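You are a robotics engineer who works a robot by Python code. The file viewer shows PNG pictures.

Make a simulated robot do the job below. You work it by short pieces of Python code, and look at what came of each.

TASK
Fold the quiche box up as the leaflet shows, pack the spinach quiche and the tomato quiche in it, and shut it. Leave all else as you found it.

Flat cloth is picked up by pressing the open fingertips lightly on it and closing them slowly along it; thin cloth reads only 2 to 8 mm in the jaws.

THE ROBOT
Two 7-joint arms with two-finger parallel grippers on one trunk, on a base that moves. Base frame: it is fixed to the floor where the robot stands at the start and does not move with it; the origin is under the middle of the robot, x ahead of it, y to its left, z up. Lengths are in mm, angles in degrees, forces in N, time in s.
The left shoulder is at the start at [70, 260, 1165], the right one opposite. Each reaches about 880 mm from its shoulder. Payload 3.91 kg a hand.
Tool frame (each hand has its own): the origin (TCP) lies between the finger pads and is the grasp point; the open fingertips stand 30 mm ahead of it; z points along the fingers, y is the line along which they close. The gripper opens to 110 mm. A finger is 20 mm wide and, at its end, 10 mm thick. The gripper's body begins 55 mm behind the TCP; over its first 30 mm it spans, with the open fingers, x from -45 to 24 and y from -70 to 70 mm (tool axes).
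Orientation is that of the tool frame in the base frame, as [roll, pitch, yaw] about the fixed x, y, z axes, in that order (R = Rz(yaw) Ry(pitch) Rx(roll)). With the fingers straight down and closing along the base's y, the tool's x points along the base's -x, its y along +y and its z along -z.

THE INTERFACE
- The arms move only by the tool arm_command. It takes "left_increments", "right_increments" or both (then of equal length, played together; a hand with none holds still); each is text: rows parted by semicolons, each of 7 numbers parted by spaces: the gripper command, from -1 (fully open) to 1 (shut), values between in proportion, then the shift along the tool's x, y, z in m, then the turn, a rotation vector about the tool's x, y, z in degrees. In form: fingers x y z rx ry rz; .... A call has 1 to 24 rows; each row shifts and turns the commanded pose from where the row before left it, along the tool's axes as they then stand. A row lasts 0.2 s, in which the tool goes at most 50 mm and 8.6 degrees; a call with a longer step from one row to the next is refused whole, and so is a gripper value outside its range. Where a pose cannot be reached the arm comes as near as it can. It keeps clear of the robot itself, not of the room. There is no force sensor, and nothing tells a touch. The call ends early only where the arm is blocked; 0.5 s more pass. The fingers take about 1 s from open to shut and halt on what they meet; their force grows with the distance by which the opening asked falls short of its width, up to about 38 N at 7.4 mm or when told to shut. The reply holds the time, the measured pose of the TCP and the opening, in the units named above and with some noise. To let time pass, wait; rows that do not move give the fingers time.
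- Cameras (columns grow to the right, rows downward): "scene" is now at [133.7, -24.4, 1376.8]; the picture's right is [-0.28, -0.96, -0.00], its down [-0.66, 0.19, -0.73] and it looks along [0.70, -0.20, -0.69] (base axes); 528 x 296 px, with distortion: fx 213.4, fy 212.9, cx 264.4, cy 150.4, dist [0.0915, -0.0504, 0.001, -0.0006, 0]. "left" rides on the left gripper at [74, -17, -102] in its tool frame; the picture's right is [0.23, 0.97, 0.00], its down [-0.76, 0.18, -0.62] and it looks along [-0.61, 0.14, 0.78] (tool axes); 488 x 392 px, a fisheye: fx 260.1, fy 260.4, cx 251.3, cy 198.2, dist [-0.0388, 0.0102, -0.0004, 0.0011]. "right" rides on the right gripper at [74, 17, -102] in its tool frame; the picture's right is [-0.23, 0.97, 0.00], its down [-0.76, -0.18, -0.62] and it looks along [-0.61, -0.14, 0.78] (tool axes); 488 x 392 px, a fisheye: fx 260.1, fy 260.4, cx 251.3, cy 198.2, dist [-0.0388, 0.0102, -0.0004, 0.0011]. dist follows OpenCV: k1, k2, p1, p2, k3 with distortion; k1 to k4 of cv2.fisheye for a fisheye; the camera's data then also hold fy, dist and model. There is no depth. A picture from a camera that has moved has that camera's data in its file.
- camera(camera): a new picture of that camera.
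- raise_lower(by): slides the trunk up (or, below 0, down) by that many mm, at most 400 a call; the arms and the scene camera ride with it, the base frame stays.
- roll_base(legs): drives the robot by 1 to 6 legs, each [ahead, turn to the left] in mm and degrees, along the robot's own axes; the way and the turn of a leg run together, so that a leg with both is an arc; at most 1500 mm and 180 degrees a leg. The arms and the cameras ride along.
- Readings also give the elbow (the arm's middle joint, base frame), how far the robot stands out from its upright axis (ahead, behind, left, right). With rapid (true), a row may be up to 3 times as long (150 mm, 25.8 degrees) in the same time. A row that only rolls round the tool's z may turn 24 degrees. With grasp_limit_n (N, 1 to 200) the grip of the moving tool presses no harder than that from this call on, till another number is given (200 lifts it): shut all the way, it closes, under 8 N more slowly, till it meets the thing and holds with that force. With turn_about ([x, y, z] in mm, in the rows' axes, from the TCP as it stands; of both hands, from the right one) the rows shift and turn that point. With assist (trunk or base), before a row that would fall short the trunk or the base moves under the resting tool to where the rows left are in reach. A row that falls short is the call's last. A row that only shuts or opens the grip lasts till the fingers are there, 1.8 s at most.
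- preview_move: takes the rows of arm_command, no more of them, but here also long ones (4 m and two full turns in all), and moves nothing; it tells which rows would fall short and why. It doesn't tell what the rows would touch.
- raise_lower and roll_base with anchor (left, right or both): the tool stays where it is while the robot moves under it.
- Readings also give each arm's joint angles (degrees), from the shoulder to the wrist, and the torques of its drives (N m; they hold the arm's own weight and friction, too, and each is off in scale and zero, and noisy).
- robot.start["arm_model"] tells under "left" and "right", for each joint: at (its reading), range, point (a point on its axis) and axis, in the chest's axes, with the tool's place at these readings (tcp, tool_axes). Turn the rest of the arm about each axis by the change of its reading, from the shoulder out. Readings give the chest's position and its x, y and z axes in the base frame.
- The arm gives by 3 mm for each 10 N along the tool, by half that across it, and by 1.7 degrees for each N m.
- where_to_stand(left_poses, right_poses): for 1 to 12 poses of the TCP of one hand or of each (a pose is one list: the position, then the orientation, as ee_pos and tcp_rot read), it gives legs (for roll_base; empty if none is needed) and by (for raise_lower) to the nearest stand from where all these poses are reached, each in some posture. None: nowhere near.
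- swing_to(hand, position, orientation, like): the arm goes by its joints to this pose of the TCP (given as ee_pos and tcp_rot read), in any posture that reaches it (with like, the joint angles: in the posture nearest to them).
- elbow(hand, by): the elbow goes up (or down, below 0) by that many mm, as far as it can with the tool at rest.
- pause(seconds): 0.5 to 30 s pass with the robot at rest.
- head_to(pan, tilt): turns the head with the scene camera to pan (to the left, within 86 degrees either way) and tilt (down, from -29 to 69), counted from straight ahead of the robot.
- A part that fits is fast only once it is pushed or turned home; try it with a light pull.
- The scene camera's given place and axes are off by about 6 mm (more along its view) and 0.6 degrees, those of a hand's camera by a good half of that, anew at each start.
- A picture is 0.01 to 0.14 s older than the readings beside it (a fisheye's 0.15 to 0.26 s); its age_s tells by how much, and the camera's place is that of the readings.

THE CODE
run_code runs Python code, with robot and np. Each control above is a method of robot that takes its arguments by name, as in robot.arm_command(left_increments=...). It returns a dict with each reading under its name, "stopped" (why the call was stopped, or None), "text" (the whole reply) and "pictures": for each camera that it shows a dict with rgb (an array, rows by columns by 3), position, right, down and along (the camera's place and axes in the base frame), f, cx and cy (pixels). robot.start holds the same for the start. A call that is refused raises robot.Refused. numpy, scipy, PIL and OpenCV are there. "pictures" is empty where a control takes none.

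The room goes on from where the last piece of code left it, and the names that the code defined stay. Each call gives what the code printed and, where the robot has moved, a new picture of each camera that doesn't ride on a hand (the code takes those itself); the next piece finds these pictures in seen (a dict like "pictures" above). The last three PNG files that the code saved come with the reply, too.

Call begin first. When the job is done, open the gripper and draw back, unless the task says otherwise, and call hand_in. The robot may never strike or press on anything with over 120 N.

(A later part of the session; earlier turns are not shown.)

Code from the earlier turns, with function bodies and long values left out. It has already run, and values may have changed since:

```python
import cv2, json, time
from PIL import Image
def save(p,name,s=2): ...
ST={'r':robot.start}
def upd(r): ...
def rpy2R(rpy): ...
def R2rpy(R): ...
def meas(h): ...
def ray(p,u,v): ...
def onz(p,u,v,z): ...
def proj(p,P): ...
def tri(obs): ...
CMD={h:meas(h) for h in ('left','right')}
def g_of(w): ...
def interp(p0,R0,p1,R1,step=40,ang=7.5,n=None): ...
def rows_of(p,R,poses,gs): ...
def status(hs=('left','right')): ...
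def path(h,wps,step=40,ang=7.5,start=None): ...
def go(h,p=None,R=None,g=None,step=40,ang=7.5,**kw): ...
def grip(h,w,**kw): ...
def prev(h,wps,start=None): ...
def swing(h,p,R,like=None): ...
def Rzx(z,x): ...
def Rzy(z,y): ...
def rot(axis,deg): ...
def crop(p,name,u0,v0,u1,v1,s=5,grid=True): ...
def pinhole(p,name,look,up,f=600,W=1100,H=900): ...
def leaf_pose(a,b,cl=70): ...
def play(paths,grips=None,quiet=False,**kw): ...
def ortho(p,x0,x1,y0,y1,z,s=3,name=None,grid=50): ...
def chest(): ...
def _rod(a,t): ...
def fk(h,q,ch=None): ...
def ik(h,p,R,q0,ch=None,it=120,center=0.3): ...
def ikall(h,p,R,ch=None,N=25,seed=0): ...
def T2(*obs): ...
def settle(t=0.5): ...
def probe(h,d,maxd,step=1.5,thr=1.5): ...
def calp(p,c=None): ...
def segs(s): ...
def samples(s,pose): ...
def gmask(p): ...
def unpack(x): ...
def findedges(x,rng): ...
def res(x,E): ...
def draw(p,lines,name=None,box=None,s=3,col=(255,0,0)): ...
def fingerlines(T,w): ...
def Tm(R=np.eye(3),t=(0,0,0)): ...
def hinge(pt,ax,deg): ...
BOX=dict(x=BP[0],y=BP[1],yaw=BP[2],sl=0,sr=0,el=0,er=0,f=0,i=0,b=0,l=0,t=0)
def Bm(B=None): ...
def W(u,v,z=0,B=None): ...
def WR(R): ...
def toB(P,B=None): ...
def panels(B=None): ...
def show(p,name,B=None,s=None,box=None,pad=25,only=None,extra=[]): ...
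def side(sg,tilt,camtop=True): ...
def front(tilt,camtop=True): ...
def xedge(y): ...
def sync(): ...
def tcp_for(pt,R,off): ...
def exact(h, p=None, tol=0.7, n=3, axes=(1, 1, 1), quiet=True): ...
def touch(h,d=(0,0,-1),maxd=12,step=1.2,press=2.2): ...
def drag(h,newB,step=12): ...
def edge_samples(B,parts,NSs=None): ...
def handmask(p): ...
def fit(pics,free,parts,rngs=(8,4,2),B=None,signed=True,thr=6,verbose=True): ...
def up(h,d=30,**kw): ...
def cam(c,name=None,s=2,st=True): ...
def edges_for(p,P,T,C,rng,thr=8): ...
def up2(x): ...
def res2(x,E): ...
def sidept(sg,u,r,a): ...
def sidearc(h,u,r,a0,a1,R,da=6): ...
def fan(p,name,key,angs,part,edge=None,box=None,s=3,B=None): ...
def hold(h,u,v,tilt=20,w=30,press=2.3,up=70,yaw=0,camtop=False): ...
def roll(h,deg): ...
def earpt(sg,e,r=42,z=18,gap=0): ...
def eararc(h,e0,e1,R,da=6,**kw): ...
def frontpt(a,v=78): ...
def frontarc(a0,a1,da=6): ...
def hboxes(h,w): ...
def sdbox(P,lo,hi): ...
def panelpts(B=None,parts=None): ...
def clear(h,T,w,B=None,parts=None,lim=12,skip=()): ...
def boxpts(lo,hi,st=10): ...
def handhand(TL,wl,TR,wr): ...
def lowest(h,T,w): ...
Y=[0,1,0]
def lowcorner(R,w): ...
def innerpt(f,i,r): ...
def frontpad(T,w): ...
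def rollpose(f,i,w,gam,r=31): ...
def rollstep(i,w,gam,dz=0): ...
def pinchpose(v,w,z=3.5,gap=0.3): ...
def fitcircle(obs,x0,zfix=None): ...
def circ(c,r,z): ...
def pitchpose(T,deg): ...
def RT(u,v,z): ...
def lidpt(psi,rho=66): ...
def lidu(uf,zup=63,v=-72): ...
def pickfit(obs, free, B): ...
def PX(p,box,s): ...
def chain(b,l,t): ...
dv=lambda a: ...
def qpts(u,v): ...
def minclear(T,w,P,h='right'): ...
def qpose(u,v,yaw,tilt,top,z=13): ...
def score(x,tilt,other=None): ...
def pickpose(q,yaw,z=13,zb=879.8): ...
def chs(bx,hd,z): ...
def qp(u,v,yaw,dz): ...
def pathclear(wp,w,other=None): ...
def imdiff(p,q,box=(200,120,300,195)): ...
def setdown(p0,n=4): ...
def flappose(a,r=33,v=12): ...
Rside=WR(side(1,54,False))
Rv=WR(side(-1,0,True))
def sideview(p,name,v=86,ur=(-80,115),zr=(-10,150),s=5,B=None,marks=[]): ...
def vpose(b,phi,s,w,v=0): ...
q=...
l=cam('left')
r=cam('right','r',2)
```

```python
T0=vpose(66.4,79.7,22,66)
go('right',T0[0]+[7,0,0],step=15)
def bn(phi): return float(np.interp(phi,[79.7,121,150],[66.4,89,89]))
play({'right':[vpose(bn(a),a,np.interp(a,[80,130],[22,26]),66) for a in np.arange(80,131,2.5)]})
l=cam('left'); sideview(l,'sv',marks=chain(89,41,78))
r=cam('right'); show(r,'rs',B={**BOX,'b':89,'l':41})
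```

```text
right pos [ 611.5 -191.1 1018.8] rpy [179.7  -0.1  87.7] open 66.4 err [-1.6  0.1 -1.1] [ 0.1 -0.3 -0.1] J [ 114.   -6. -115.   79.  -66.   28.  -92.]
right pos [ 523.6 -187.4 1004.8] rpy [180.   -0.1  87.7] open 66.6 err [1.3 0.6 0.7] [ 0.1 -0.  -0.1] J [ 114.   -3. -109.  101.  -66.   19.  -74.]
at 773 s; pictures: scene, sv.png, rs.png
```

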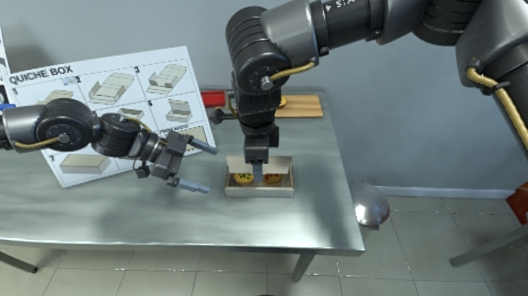

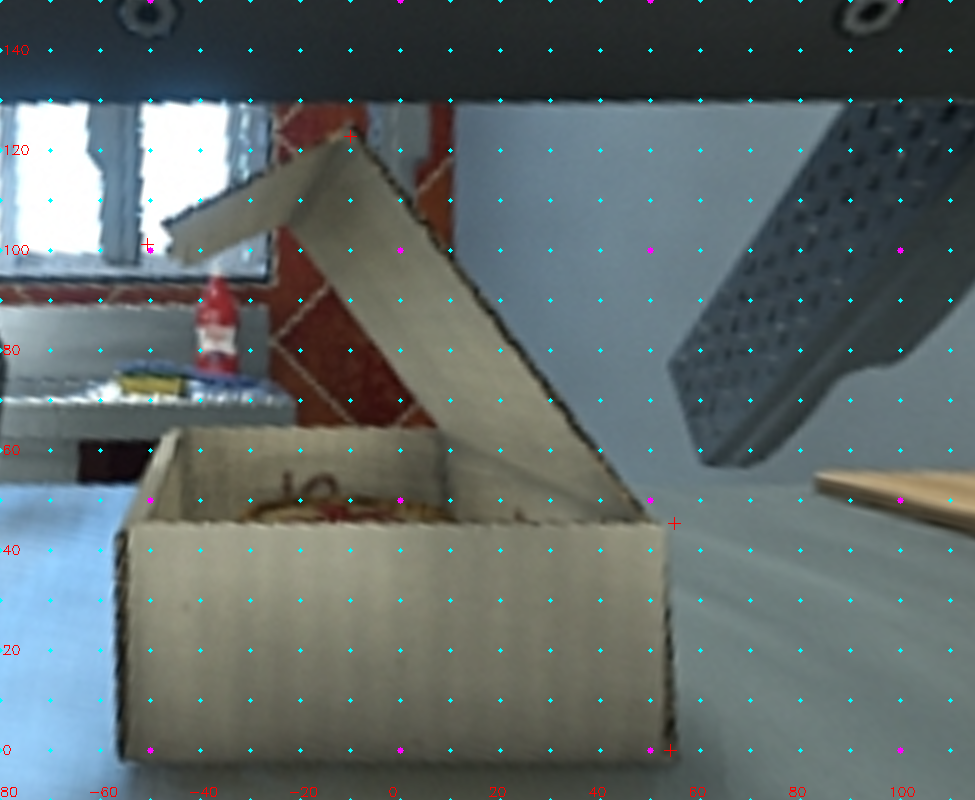

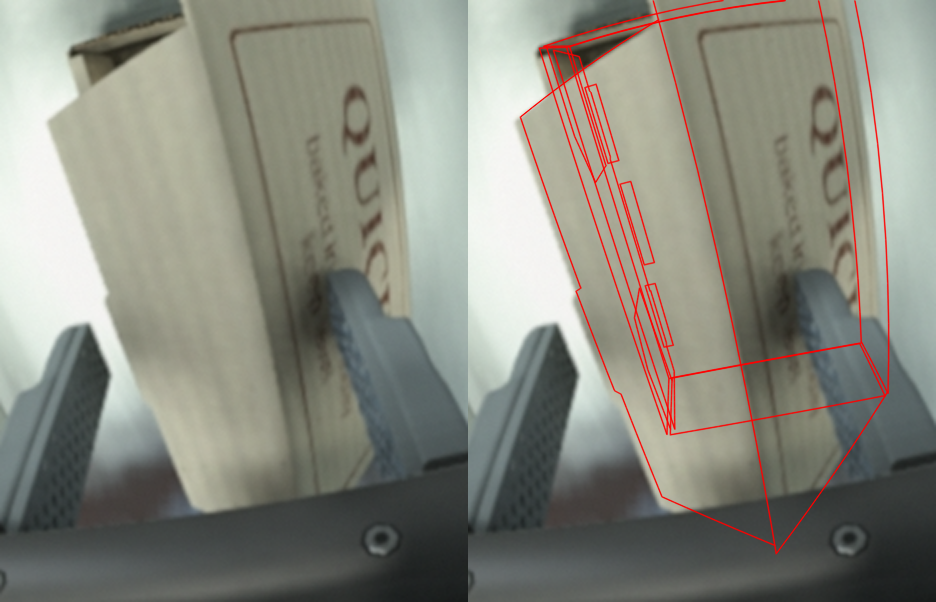

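```python
BOX['x']-=0.7
def sV(phi,t,w):
    be=np.radians(180-phi); al=np.radians(phi+t-180)
    return (w-1)/(np.cos(be)+np.sin(be)/np.tan(al))
play({'right':[vpose(90,a,np.interp(a,[130,141],[26,28.7]),66) for a in np.arange(131,141.1,2)]},quiet=True)
ws=np.linspace(62,38,7)
play({'right':[vpose(np.interp(w,[38,46,62],[88,90,90]),141,28.7,w) for w in ws]},{'right':[g_of(w) for w in ws]})
l=cam('left'); sideview(l,'sv',marks=chain(88,53,90))
r=cam('right'); show(r,'rs',B={**BOX,'b':88,'l':53,'t':90})
```

```text
right pos [ 528.4 -187.3  992.8] rpy [-179.8   -0.1   87.7] open 38.0 err [0.  1.  0.6] [ 0.1  0.2 -0.1] J [ 112.   -4. -110.  100.  -65.   19.  -76.]
at 777 s; pictures: scene, sv.png, rs.png
```

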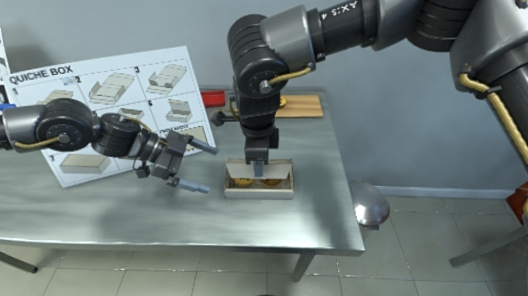

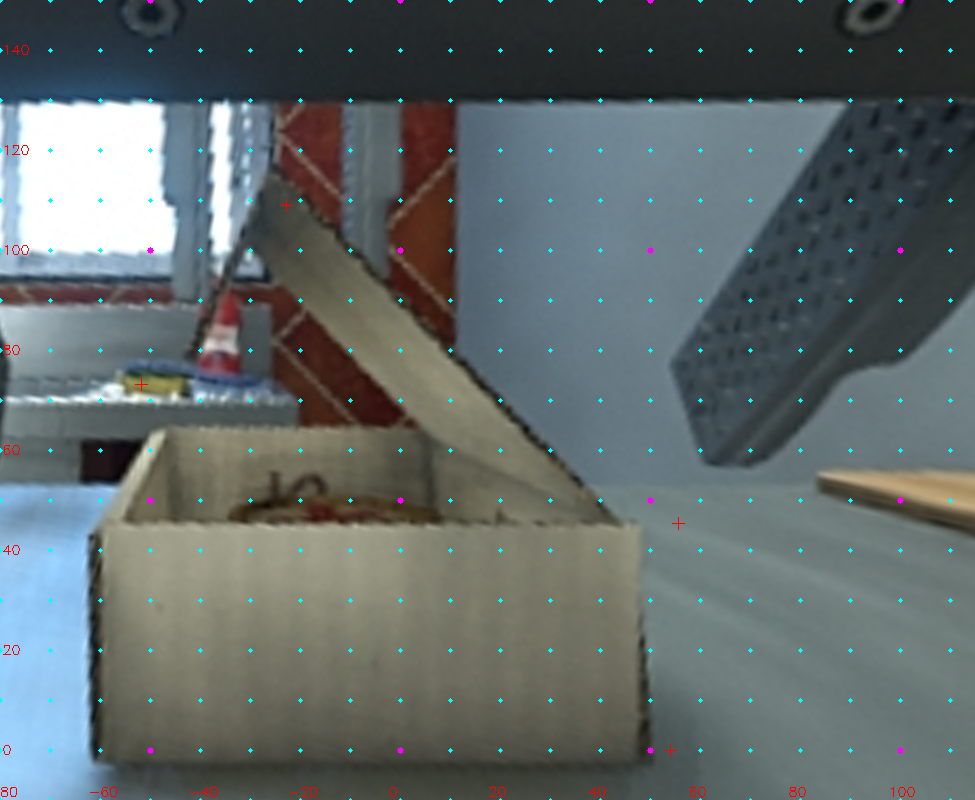

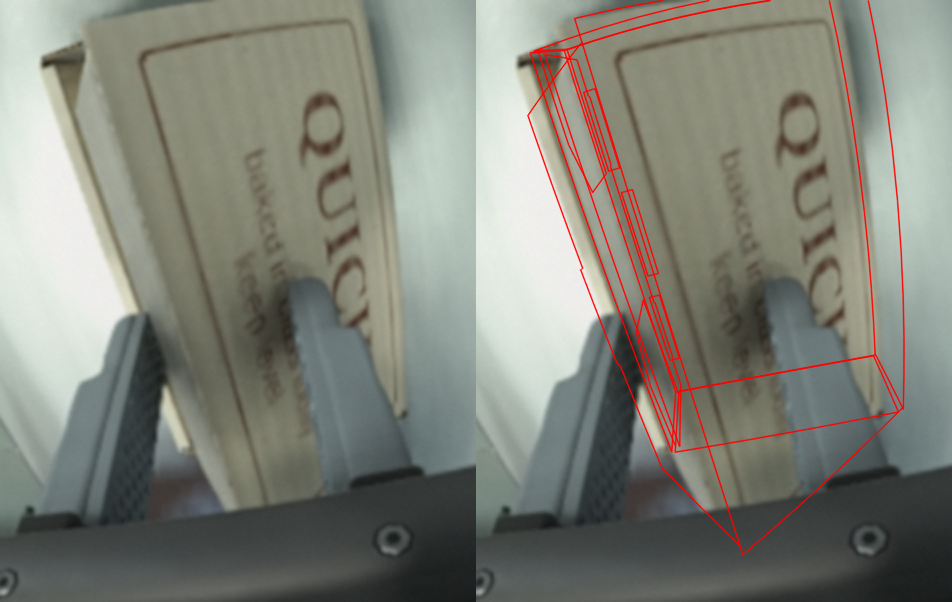

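```python
B2={**BOX,'x':BOX['x']-5.7,'b':91,'l':46,'t':107}
print(show(r,'rs',B=B2,box=(100,0,330,260),s=4))
print(show(l,'ls',B=B2,box=(170,80,370,270),s=4))
print(toB(meas('right')[0]))
```

```text
((100, 0, 330, 260), 4)
((170, 80, 370, 270), 4)
[-19.1   1.  122. ]
at 777 s; pictures: rs.png, ls.png
```

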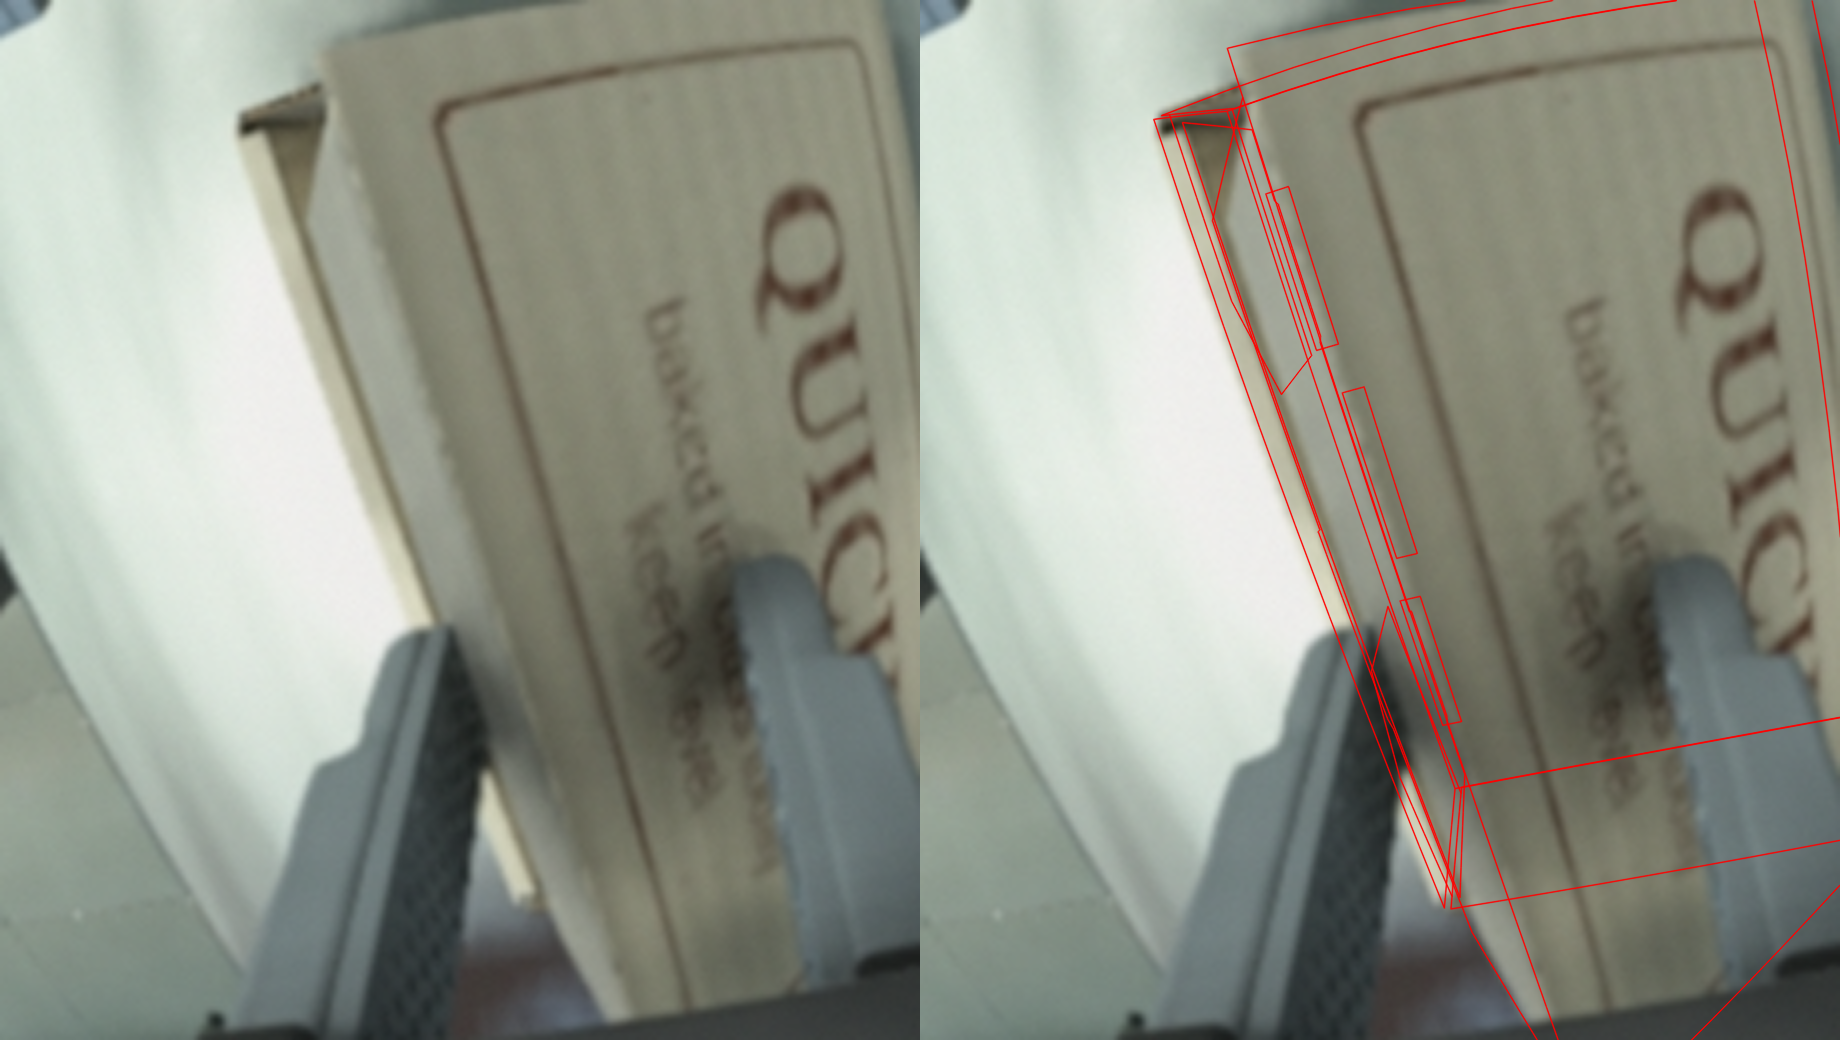

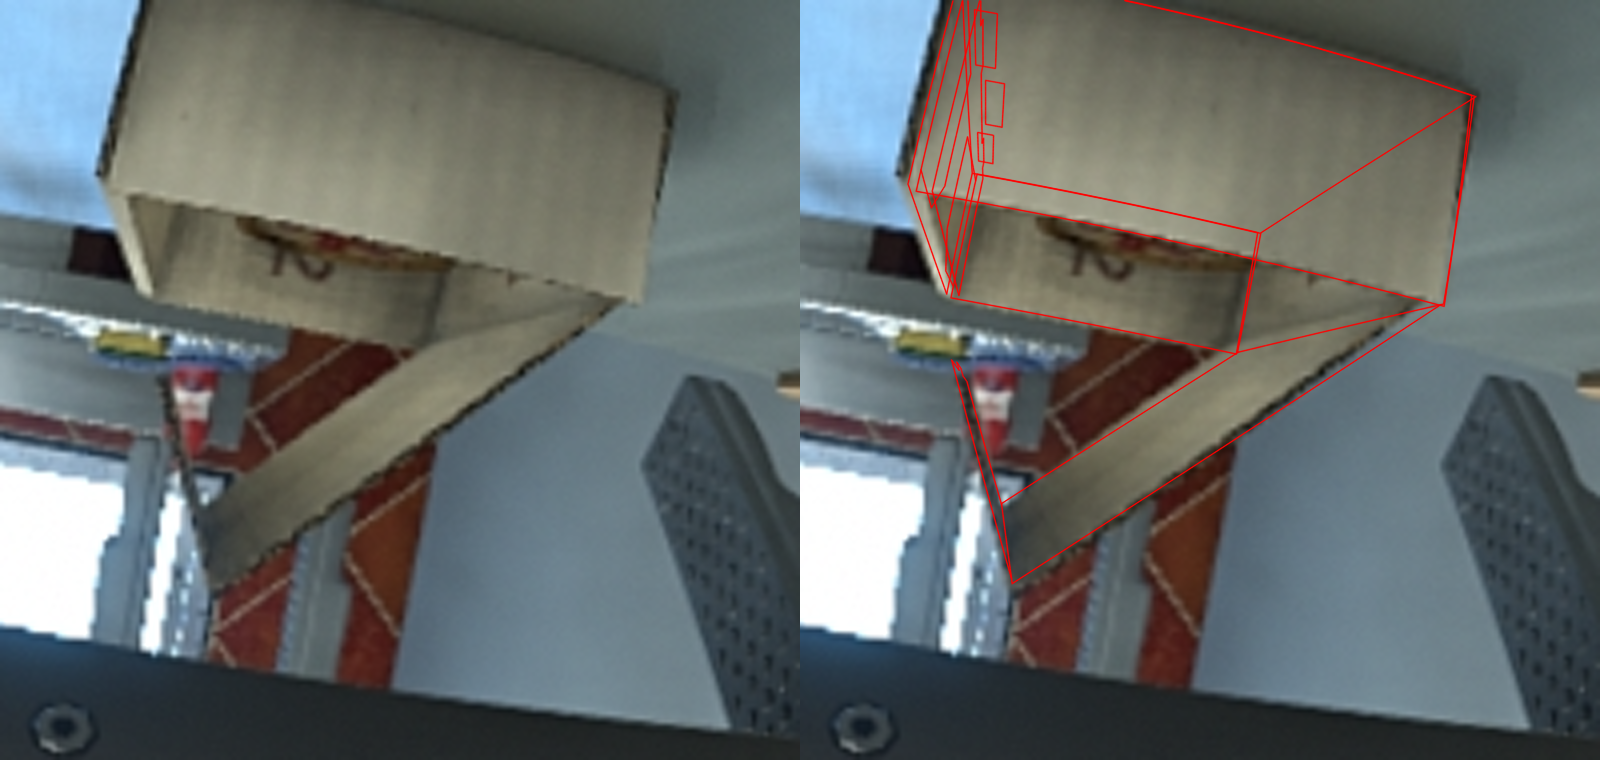

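```python
Pr=PX(r,(100,0),4); Pl=PX(l,(170,80),4)
obs=[Pl(218,586,'l',1),Pl(425,345,'l',3),Pl(641,303,'sl',1),Pl(675,95,'b',0),Pl(102,179,'f',1),Pl(144,295,'f',2),
     Pr(320,48,'l',1),Pr(240,130,'f',1),Pr(519,903,'f',2),Pr(305,222,'t',1)]
o=pickfit(obs,['x','y','yaw','b','l','t','f'],B2); BOX.update(o)
ch=chain(BOX['b'],BOX['l'],BOX['t']); print(ch)
tc=toB(meas('right')[0]); print(tc)
c=np.array([tc[0]+19,tc[2]-30]); phi=BOX['b']+BOX['l']
print('rear s',(ch[2]-c)@dv(phi),'gap',(c-ch[2])@dv(phi-90))
c2=np.array([tc[0]-19,tc[2]-30]); a=phi+BOX['t']; print('front r',(c2-ch[2])@dv(a),'gap',(c2-ch[2])@dv(a-90))
sideview(l,'sv',marks=ch);
```

```text
{'x': 541.2, 'y': -190.1, 'yaw': -2.7, 'b': 91.3, 'l': 44.7, 't': 109.2, 'f': 89.5} [-0.2  1.   2.   1.5  0.2  1.  -0.8  1.2  1.3  1.3 -0.6 -0.5 -0.4  0.7 -1.5 -1.9 -0.3  1.9 -0.1 -0.2]
(array([54.,  0.]), array([53. , 45.5]), array([-19.6, 115.6]), array([-38.9,  73.8]))
[-12.9   2.2 122. ]
rear s 34.82897260988514 gap 0.9243462604671561
front r 26.520335798215058 gap 1.2998987967213604
at 777 s; pictures: sv.png
```

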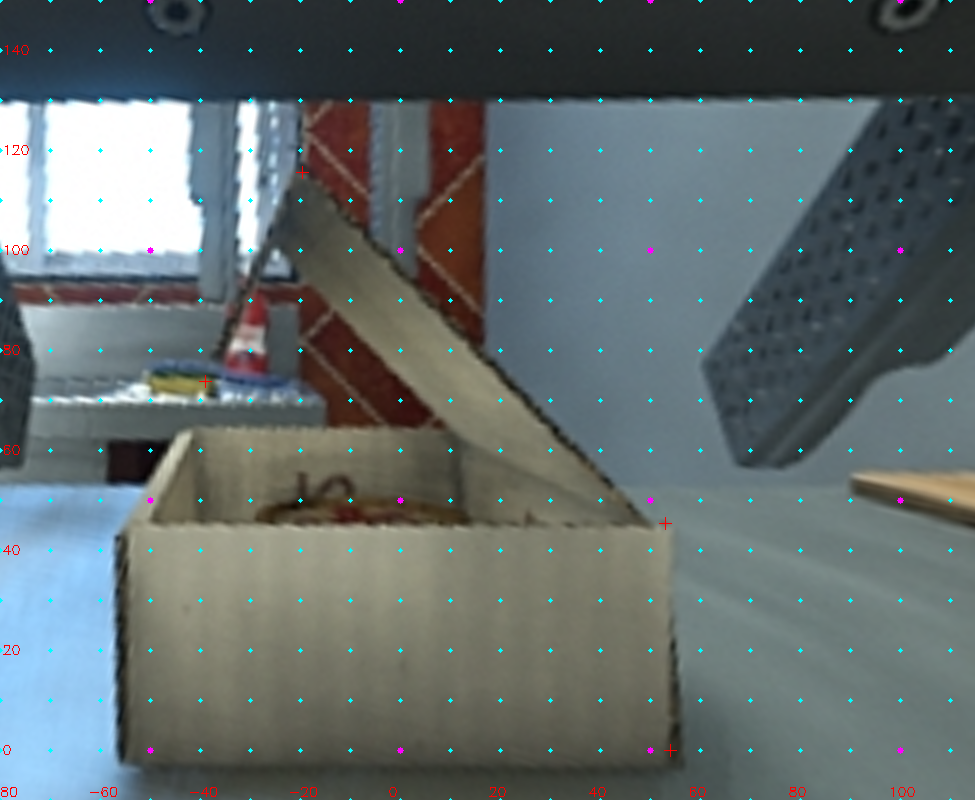

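```python
def gpose(b,phi,gam,s=34.8,w=38,v=2,gap=0.9):
    _,p1,p2,_=chain(b,phi-b,90); c=p2-s*dv(phi)+gap*dv(phi-90)
    t=c-w/2*dv(gam)+30*dv(90+gam)
    return W(t[0],v,t[1]), WR(rot(Y,-gam)@side(-1,0,True))
T=gpose(91.3,136,0); print(T[0],CMD['right'][0], gpose(80,150,8)[1][:,2])
play({'right':[gpose(np.interp(k,[0,1],[91.3,80]),np.interp(k,[0,1],[136,149]),8*k) for k in np.linspace(0.1,1,10)]})
l=cam('left'); sideview(l,'sv',marks=chain(80,69,105))
r=cam('right'); show(r,'rs',B={**BOX,'b':80,'l':69,'t':105})
```

```text
[ 528.4 -187.5  992.8] [ 528.4 -188.3  992.2] [ 0.1 -0.  -1. ]
right pos [ 524.4 -187.7  978.2] rpy [172.1  -0.1  87.6] open 38.0 err [ 0.4 -0.4  0.8] [0.1 0.1 0.3] J [ 112.   -5. -111.  106.  -66.    8.  -69.]
at 780 s; pictures: scene, sv.png, rs.png
```

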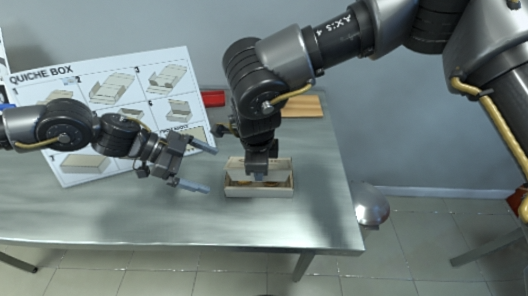

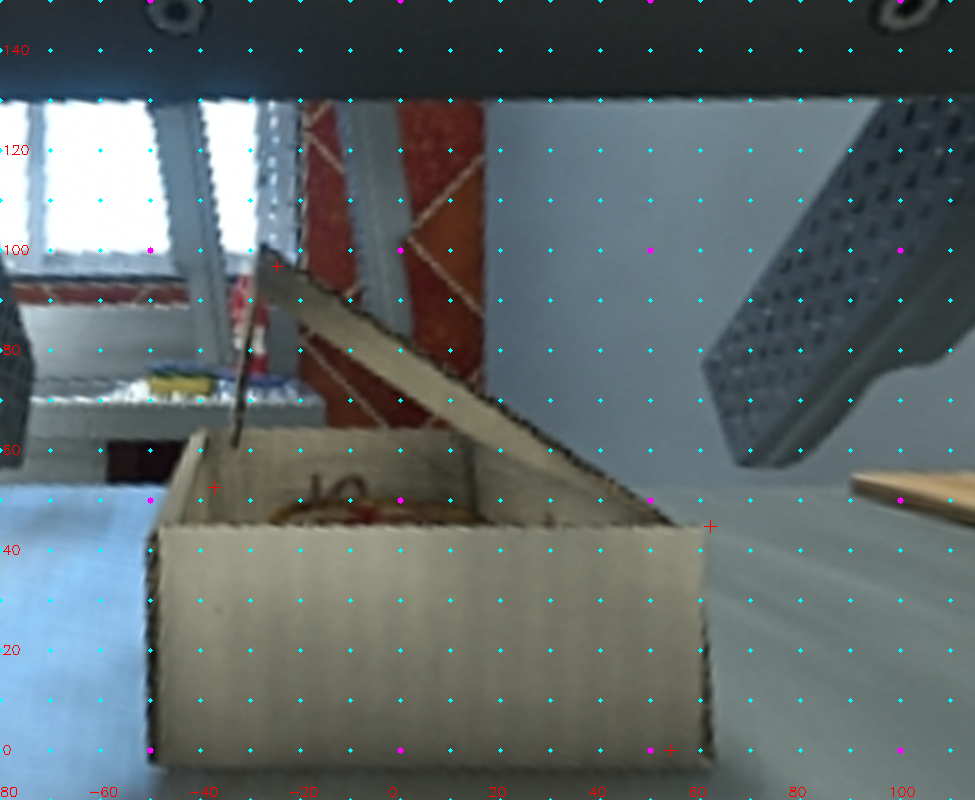

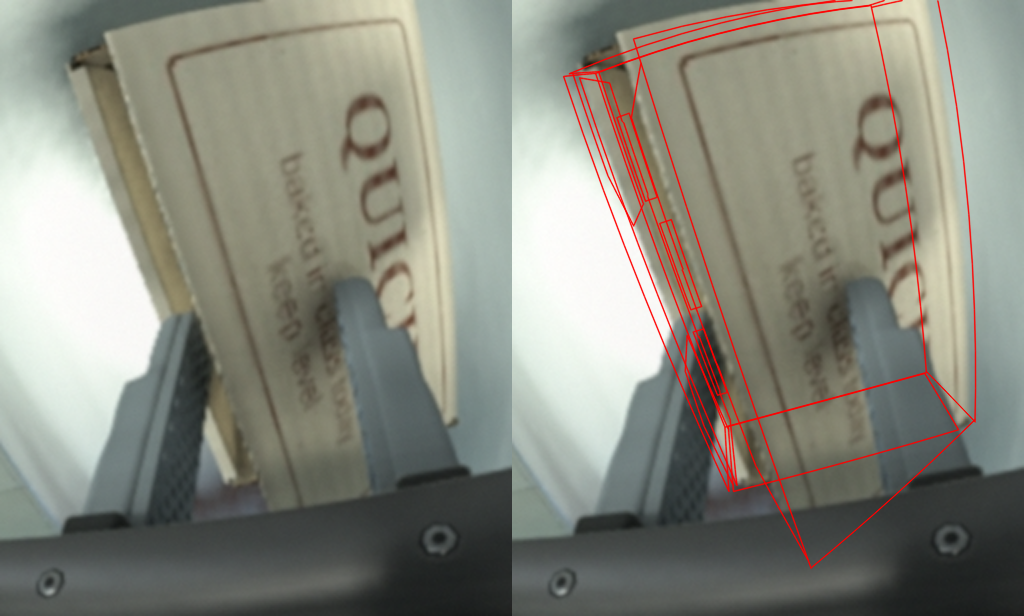

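```python
B2={**BOX,'x':BOX['x']+6.5,'b':93,'l':53,'t':115}
print(show(r,'rs',B=B2,box=(100,0,330,260),s=4))
print(show(l,'ls',B=B2,box=(170,60,390,260),s=4))
```

```text
((100, 0, 330, 260), 4)
((170, 60, 390, 260), 4)
at 780 s; pictures: rs.png, ls.png
```

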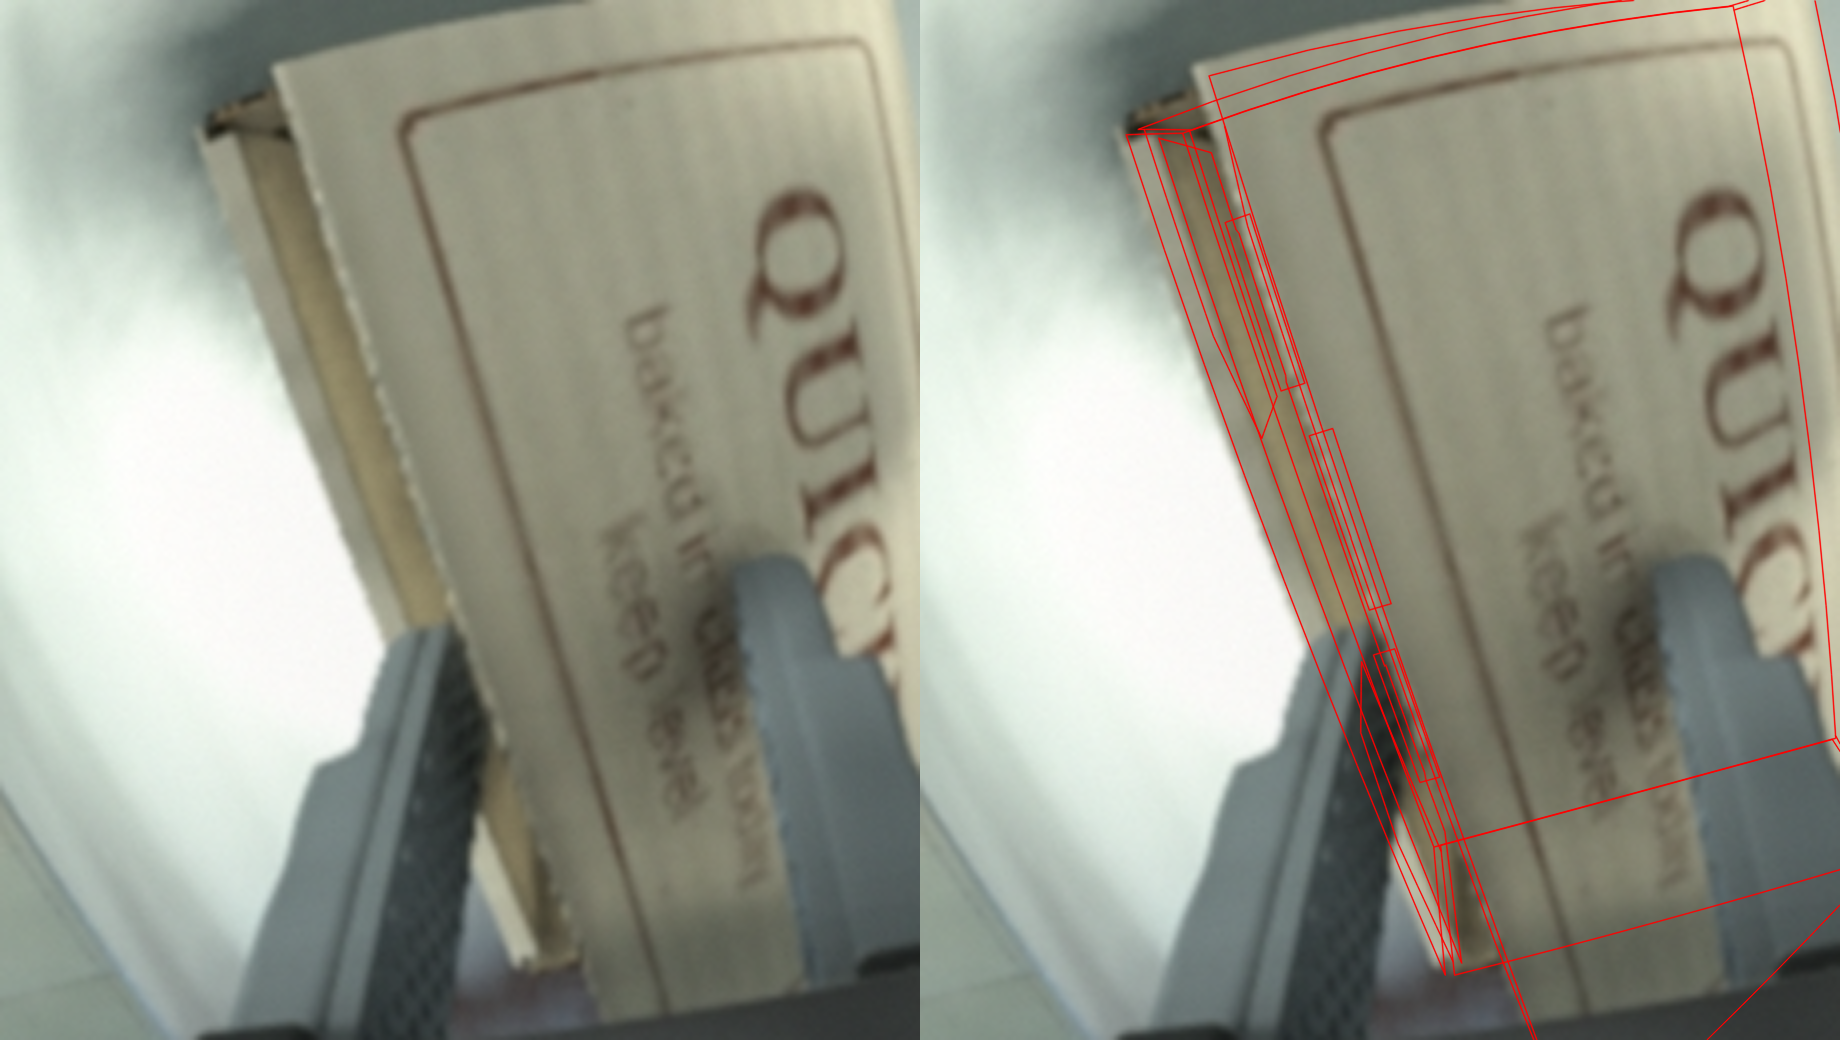

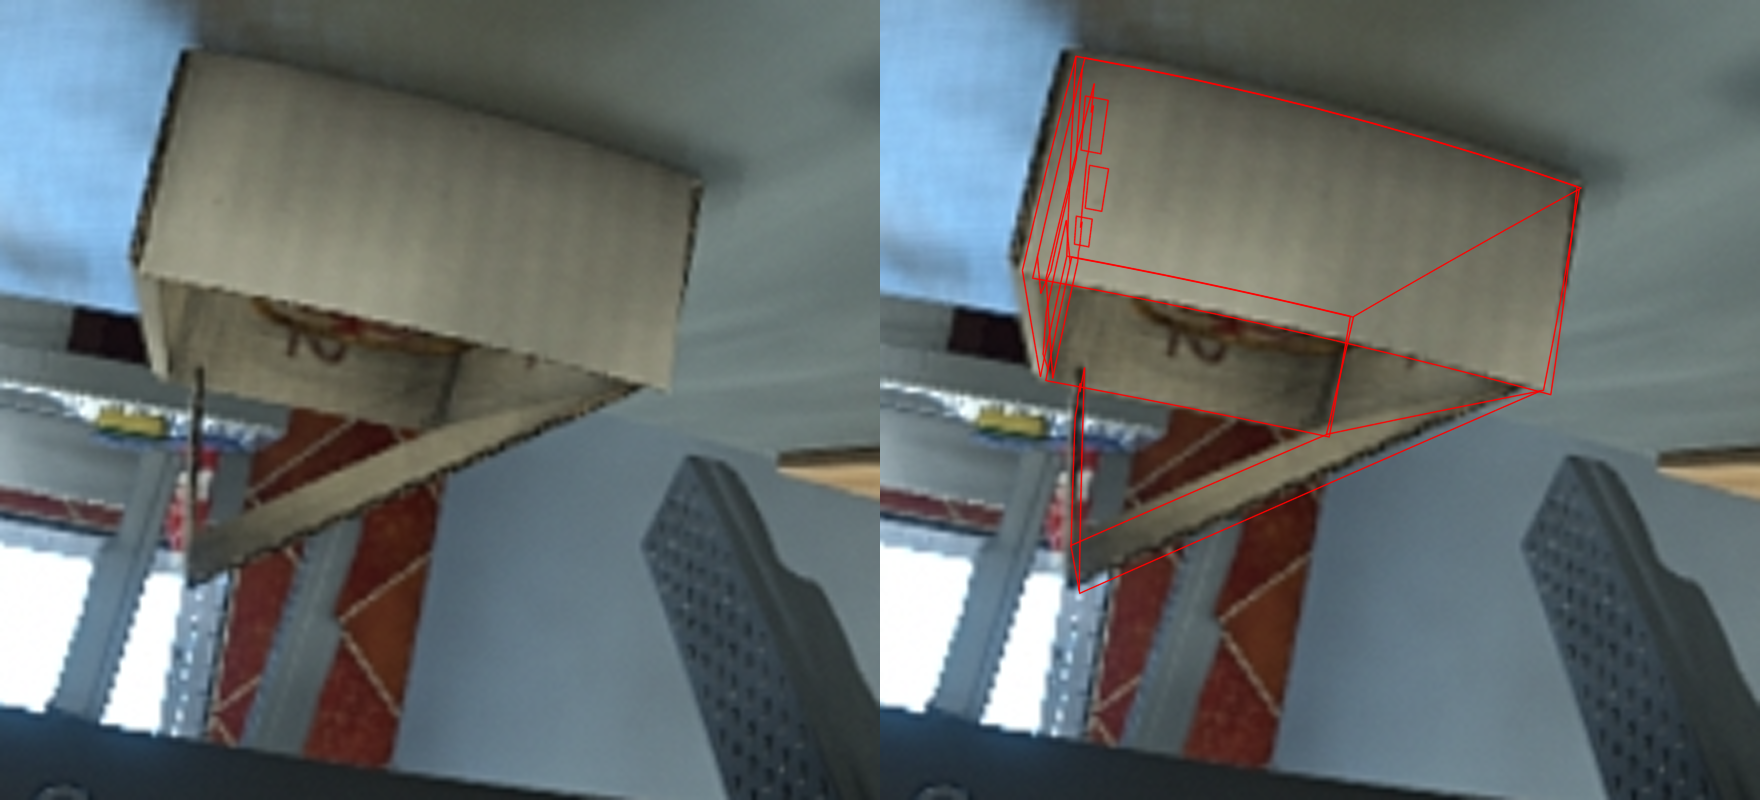

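```python
BOX.update(x=546.9,b=93,l=54,t=115)
ch=chain(BOX['b'],BOX['l'],BOX['t']); print(ch)
tc=toB(CMD['right'][0]); t2=np.array([tc[0],tc[2]]); c=t2+19*dv(8)-30*dv(98); phi=147
s0=(ch[2]-c)@dv(phi); g0=(c-ch[2])@dv(phi-90); print(tc,s0,g0)
play({'right':[gpose(93-k,147+11*k,8+k,s=s0,gap=g0,v=tc[1]) for k in np.linspace(0.1,1,10)]})
l=cam('left'); sideview(l,'sv',marks=chain(92,66,108))
r=cam('right'); show(r,'rs',B={**BOX,'b':92,'l':66,'t':108},box=(100,0,330,260),s=3)
```

```text
(array([54.,  0.]), array([51.6, 45.4]), array([-33. , 100.4]), array([-39.4,  54.8]))
[-23.    1.7 106.7] 38.99970404918024 0.5642964200700206
right pos [ 518.6 -186.6  965.6] rpy [170.9  -0.2  87.4] open 38.1 err [-0.2  0.4 -1. ] [ 0.2 -0.1  0.1] J [ 111.   -6. -111.  107.  -66.    5.  -67.]
at 784 s; pictures: scene, sv.png, rs.png
```

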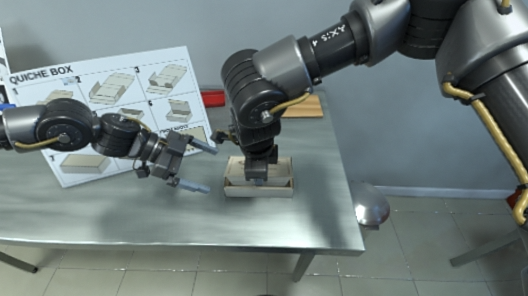

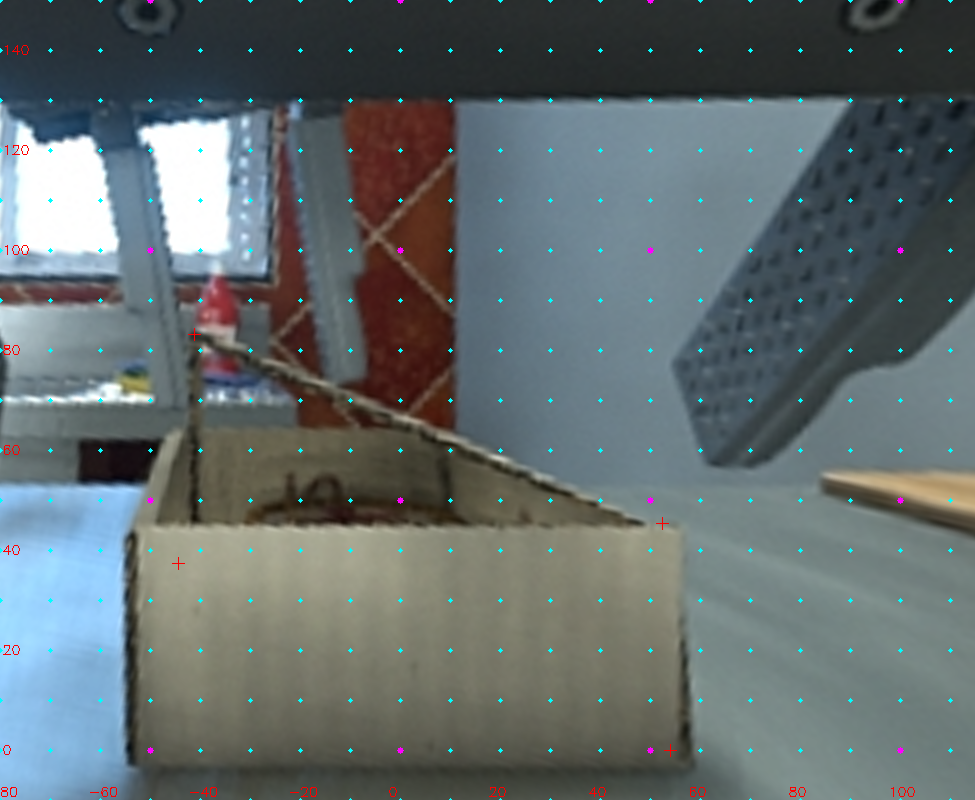

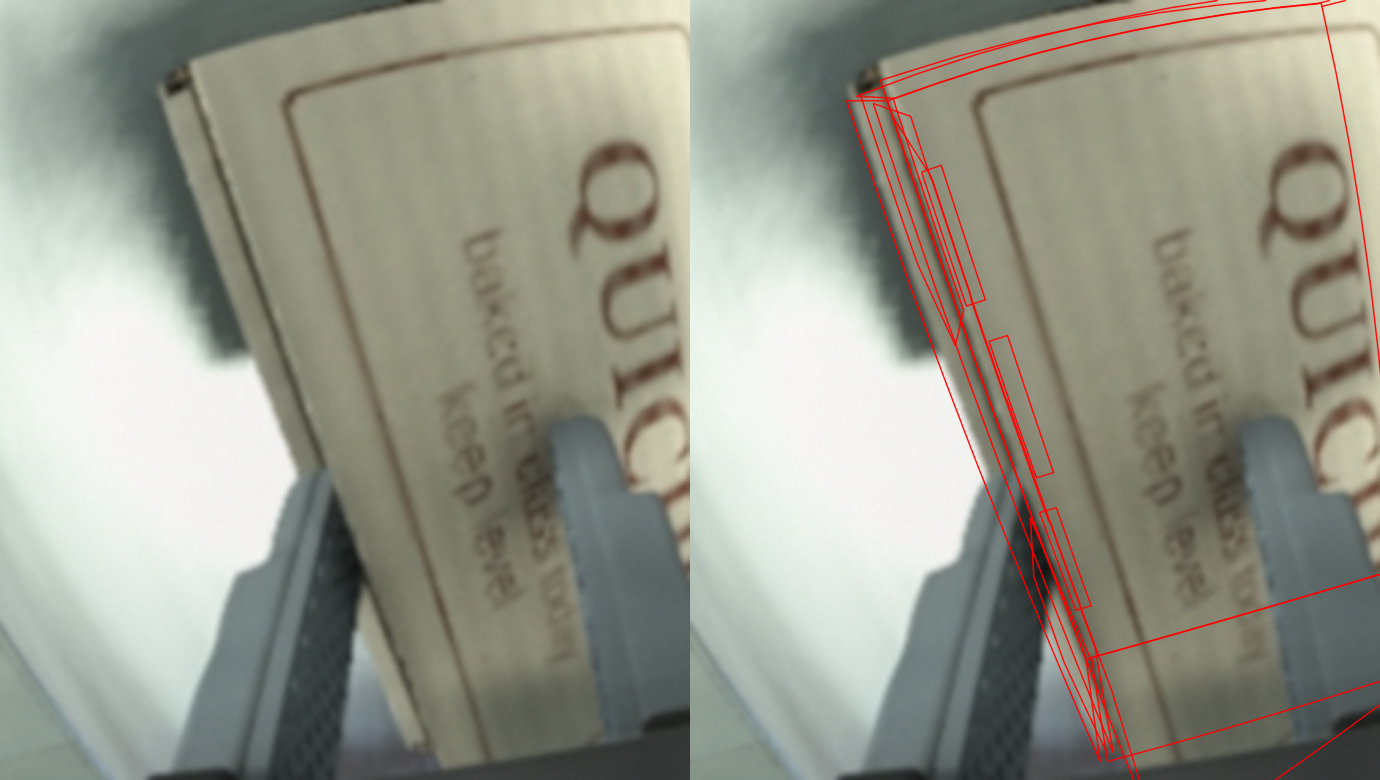

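```python
BOX['x']+=1.5
tc=toB(CMD['right'][0]); t2=np.array([tc[0],tc[2]]); c=t2+19*dv(9)-30*dv(99); phi=158; ch=chain(92.5,65.5,100)
s0=(ch[2]-c)@dv(phi); g0=(c-ch[2])@dv(phi-90); print(tc,s0,g0)
ks=np.linspace(0.1,1,10); ws=[38 if k<0.35 else 46 for k in ks]
play({'right':[gpose(92.5-1.5*k,158+14*k,9*(1-k),s=s0,gap=g0,v=tc[1],w=np.interp(k,[0.35,0.65],[38,46])) for k in ks]},{'right':[g_of(w) for w in ws]})
l=cam('left'); sideview(l,'sv',marks=chain(91,81,95))
r=cam('right'); show(r,'rs',B={**BOX,'b':91,'l':81,'t':95},box=(100,0,400,280),s=3)
```

```text
[-29.7   1.7  95.8] 37.97249748325779 0.16609081803990403
right pos [ 516.7 -187.7  955.6] rpy [179.9  -0.2  87.3] open 46.2 err [ 0.3 -0.8  0.4] [ 0.2 -0.1 -0. ] J [ 108.   -4. -111.  102.  -64.   13.  -73.]
at 787 s; pictures: scene, sv.png, rs.png
```

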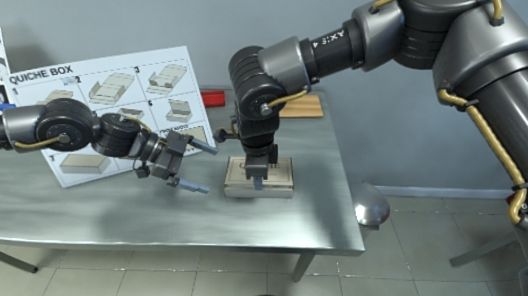

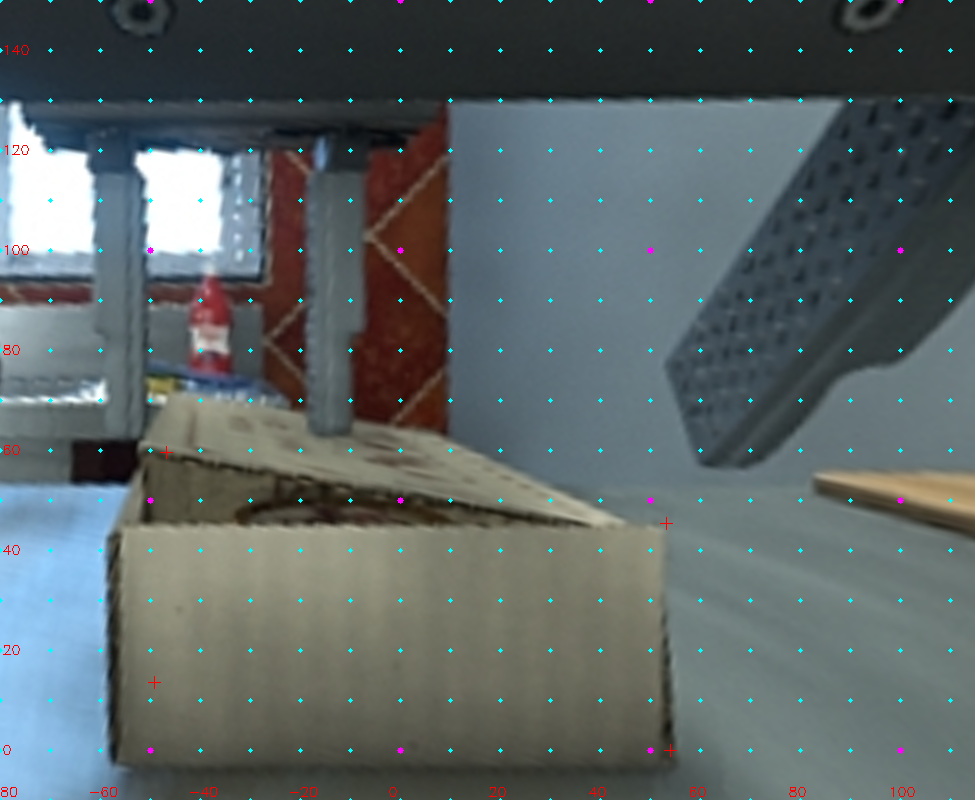

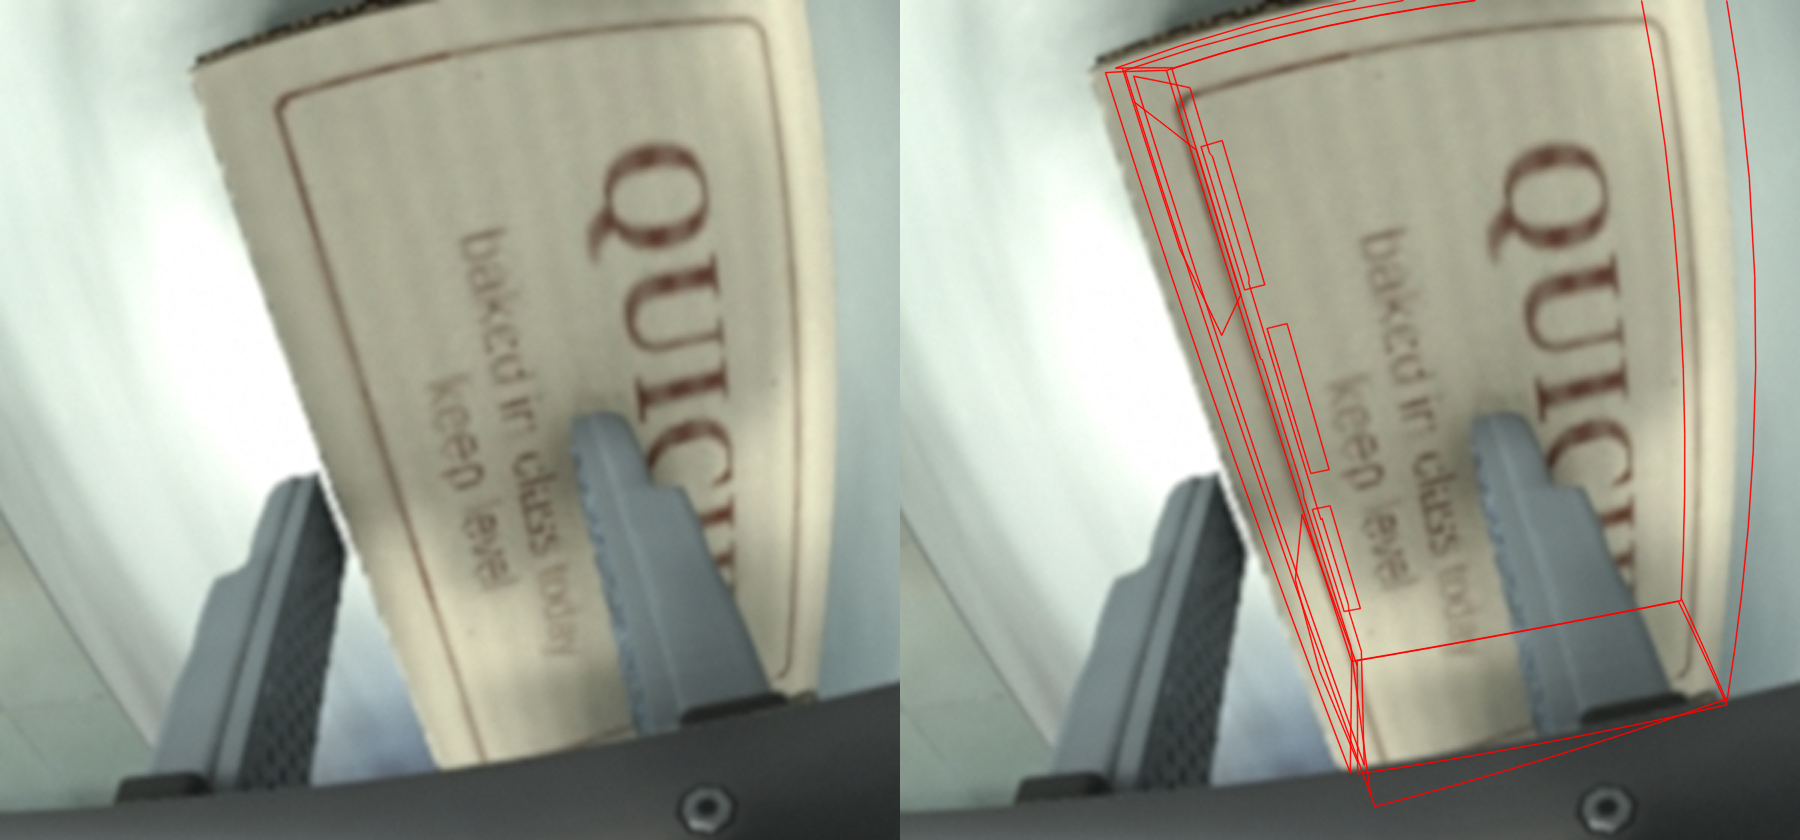

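```python
BOX['x']-=2.5
tc=toB(CMD['right'][0]); c0=np.array([tc[0]+23,tc[2]-30]); print(c0)
def cpose(c,gam,w=46,v=1.7):
    t=np.array(c)-w/2*dv(gam)+30*dv(90+gam); return W(t[0],v,t[1]), WR(rot(Y,-gam)@side(-1,0,True))
play({'right':[cpose(c0+k*np.array([1.0,-5.0]),-3*k) for k in np.linspace(0.2,1,5)]})
touch('right',(0,0,-1),maxd=7.2,step=0.9,press=1.8)
status(('right',)); print(toB(meas('right')[0]))
l=cam('left'); sideview(l,'sv',marks=chain(90,90,90),zr=(-10,100),s=7,ur=(-75,80))
r=cam('right'); show(r,'rs',B={**BOX,'b':90,'l':90,'t':90},box=(100,0,400,280),s=3)
```

```text
[-6.6 54.4]
right pos [ 518.8 -186.5  951.9] rpy [-177.1   -0.1   87.5] open 45.9 err [-0.2  0.6  0.6] [ 0.1 -0.1  0.2] J [ 107.   -4. -112.   99.  -64.   16.  -76.]
touch [(0, -951.9), (0.9, -951.7), (1.8, -950.9), (2.7, -948.8), (3.6, -948.8), (4.5, -948.6), (5.4, -948.5)]
right pos [ 519.2 -185.7  948.5] rpy [-177.2    0.1   87.4] open 46.1 err [0.2 1.4 2.6] [-0.1 -0.2  0.1] J [ 107.   -4. -112.   99.  -64.   16.  -76.]
[-26.9   3.1  77.8]
at 792 s; pictures: scene, sv.png, rs.png
```

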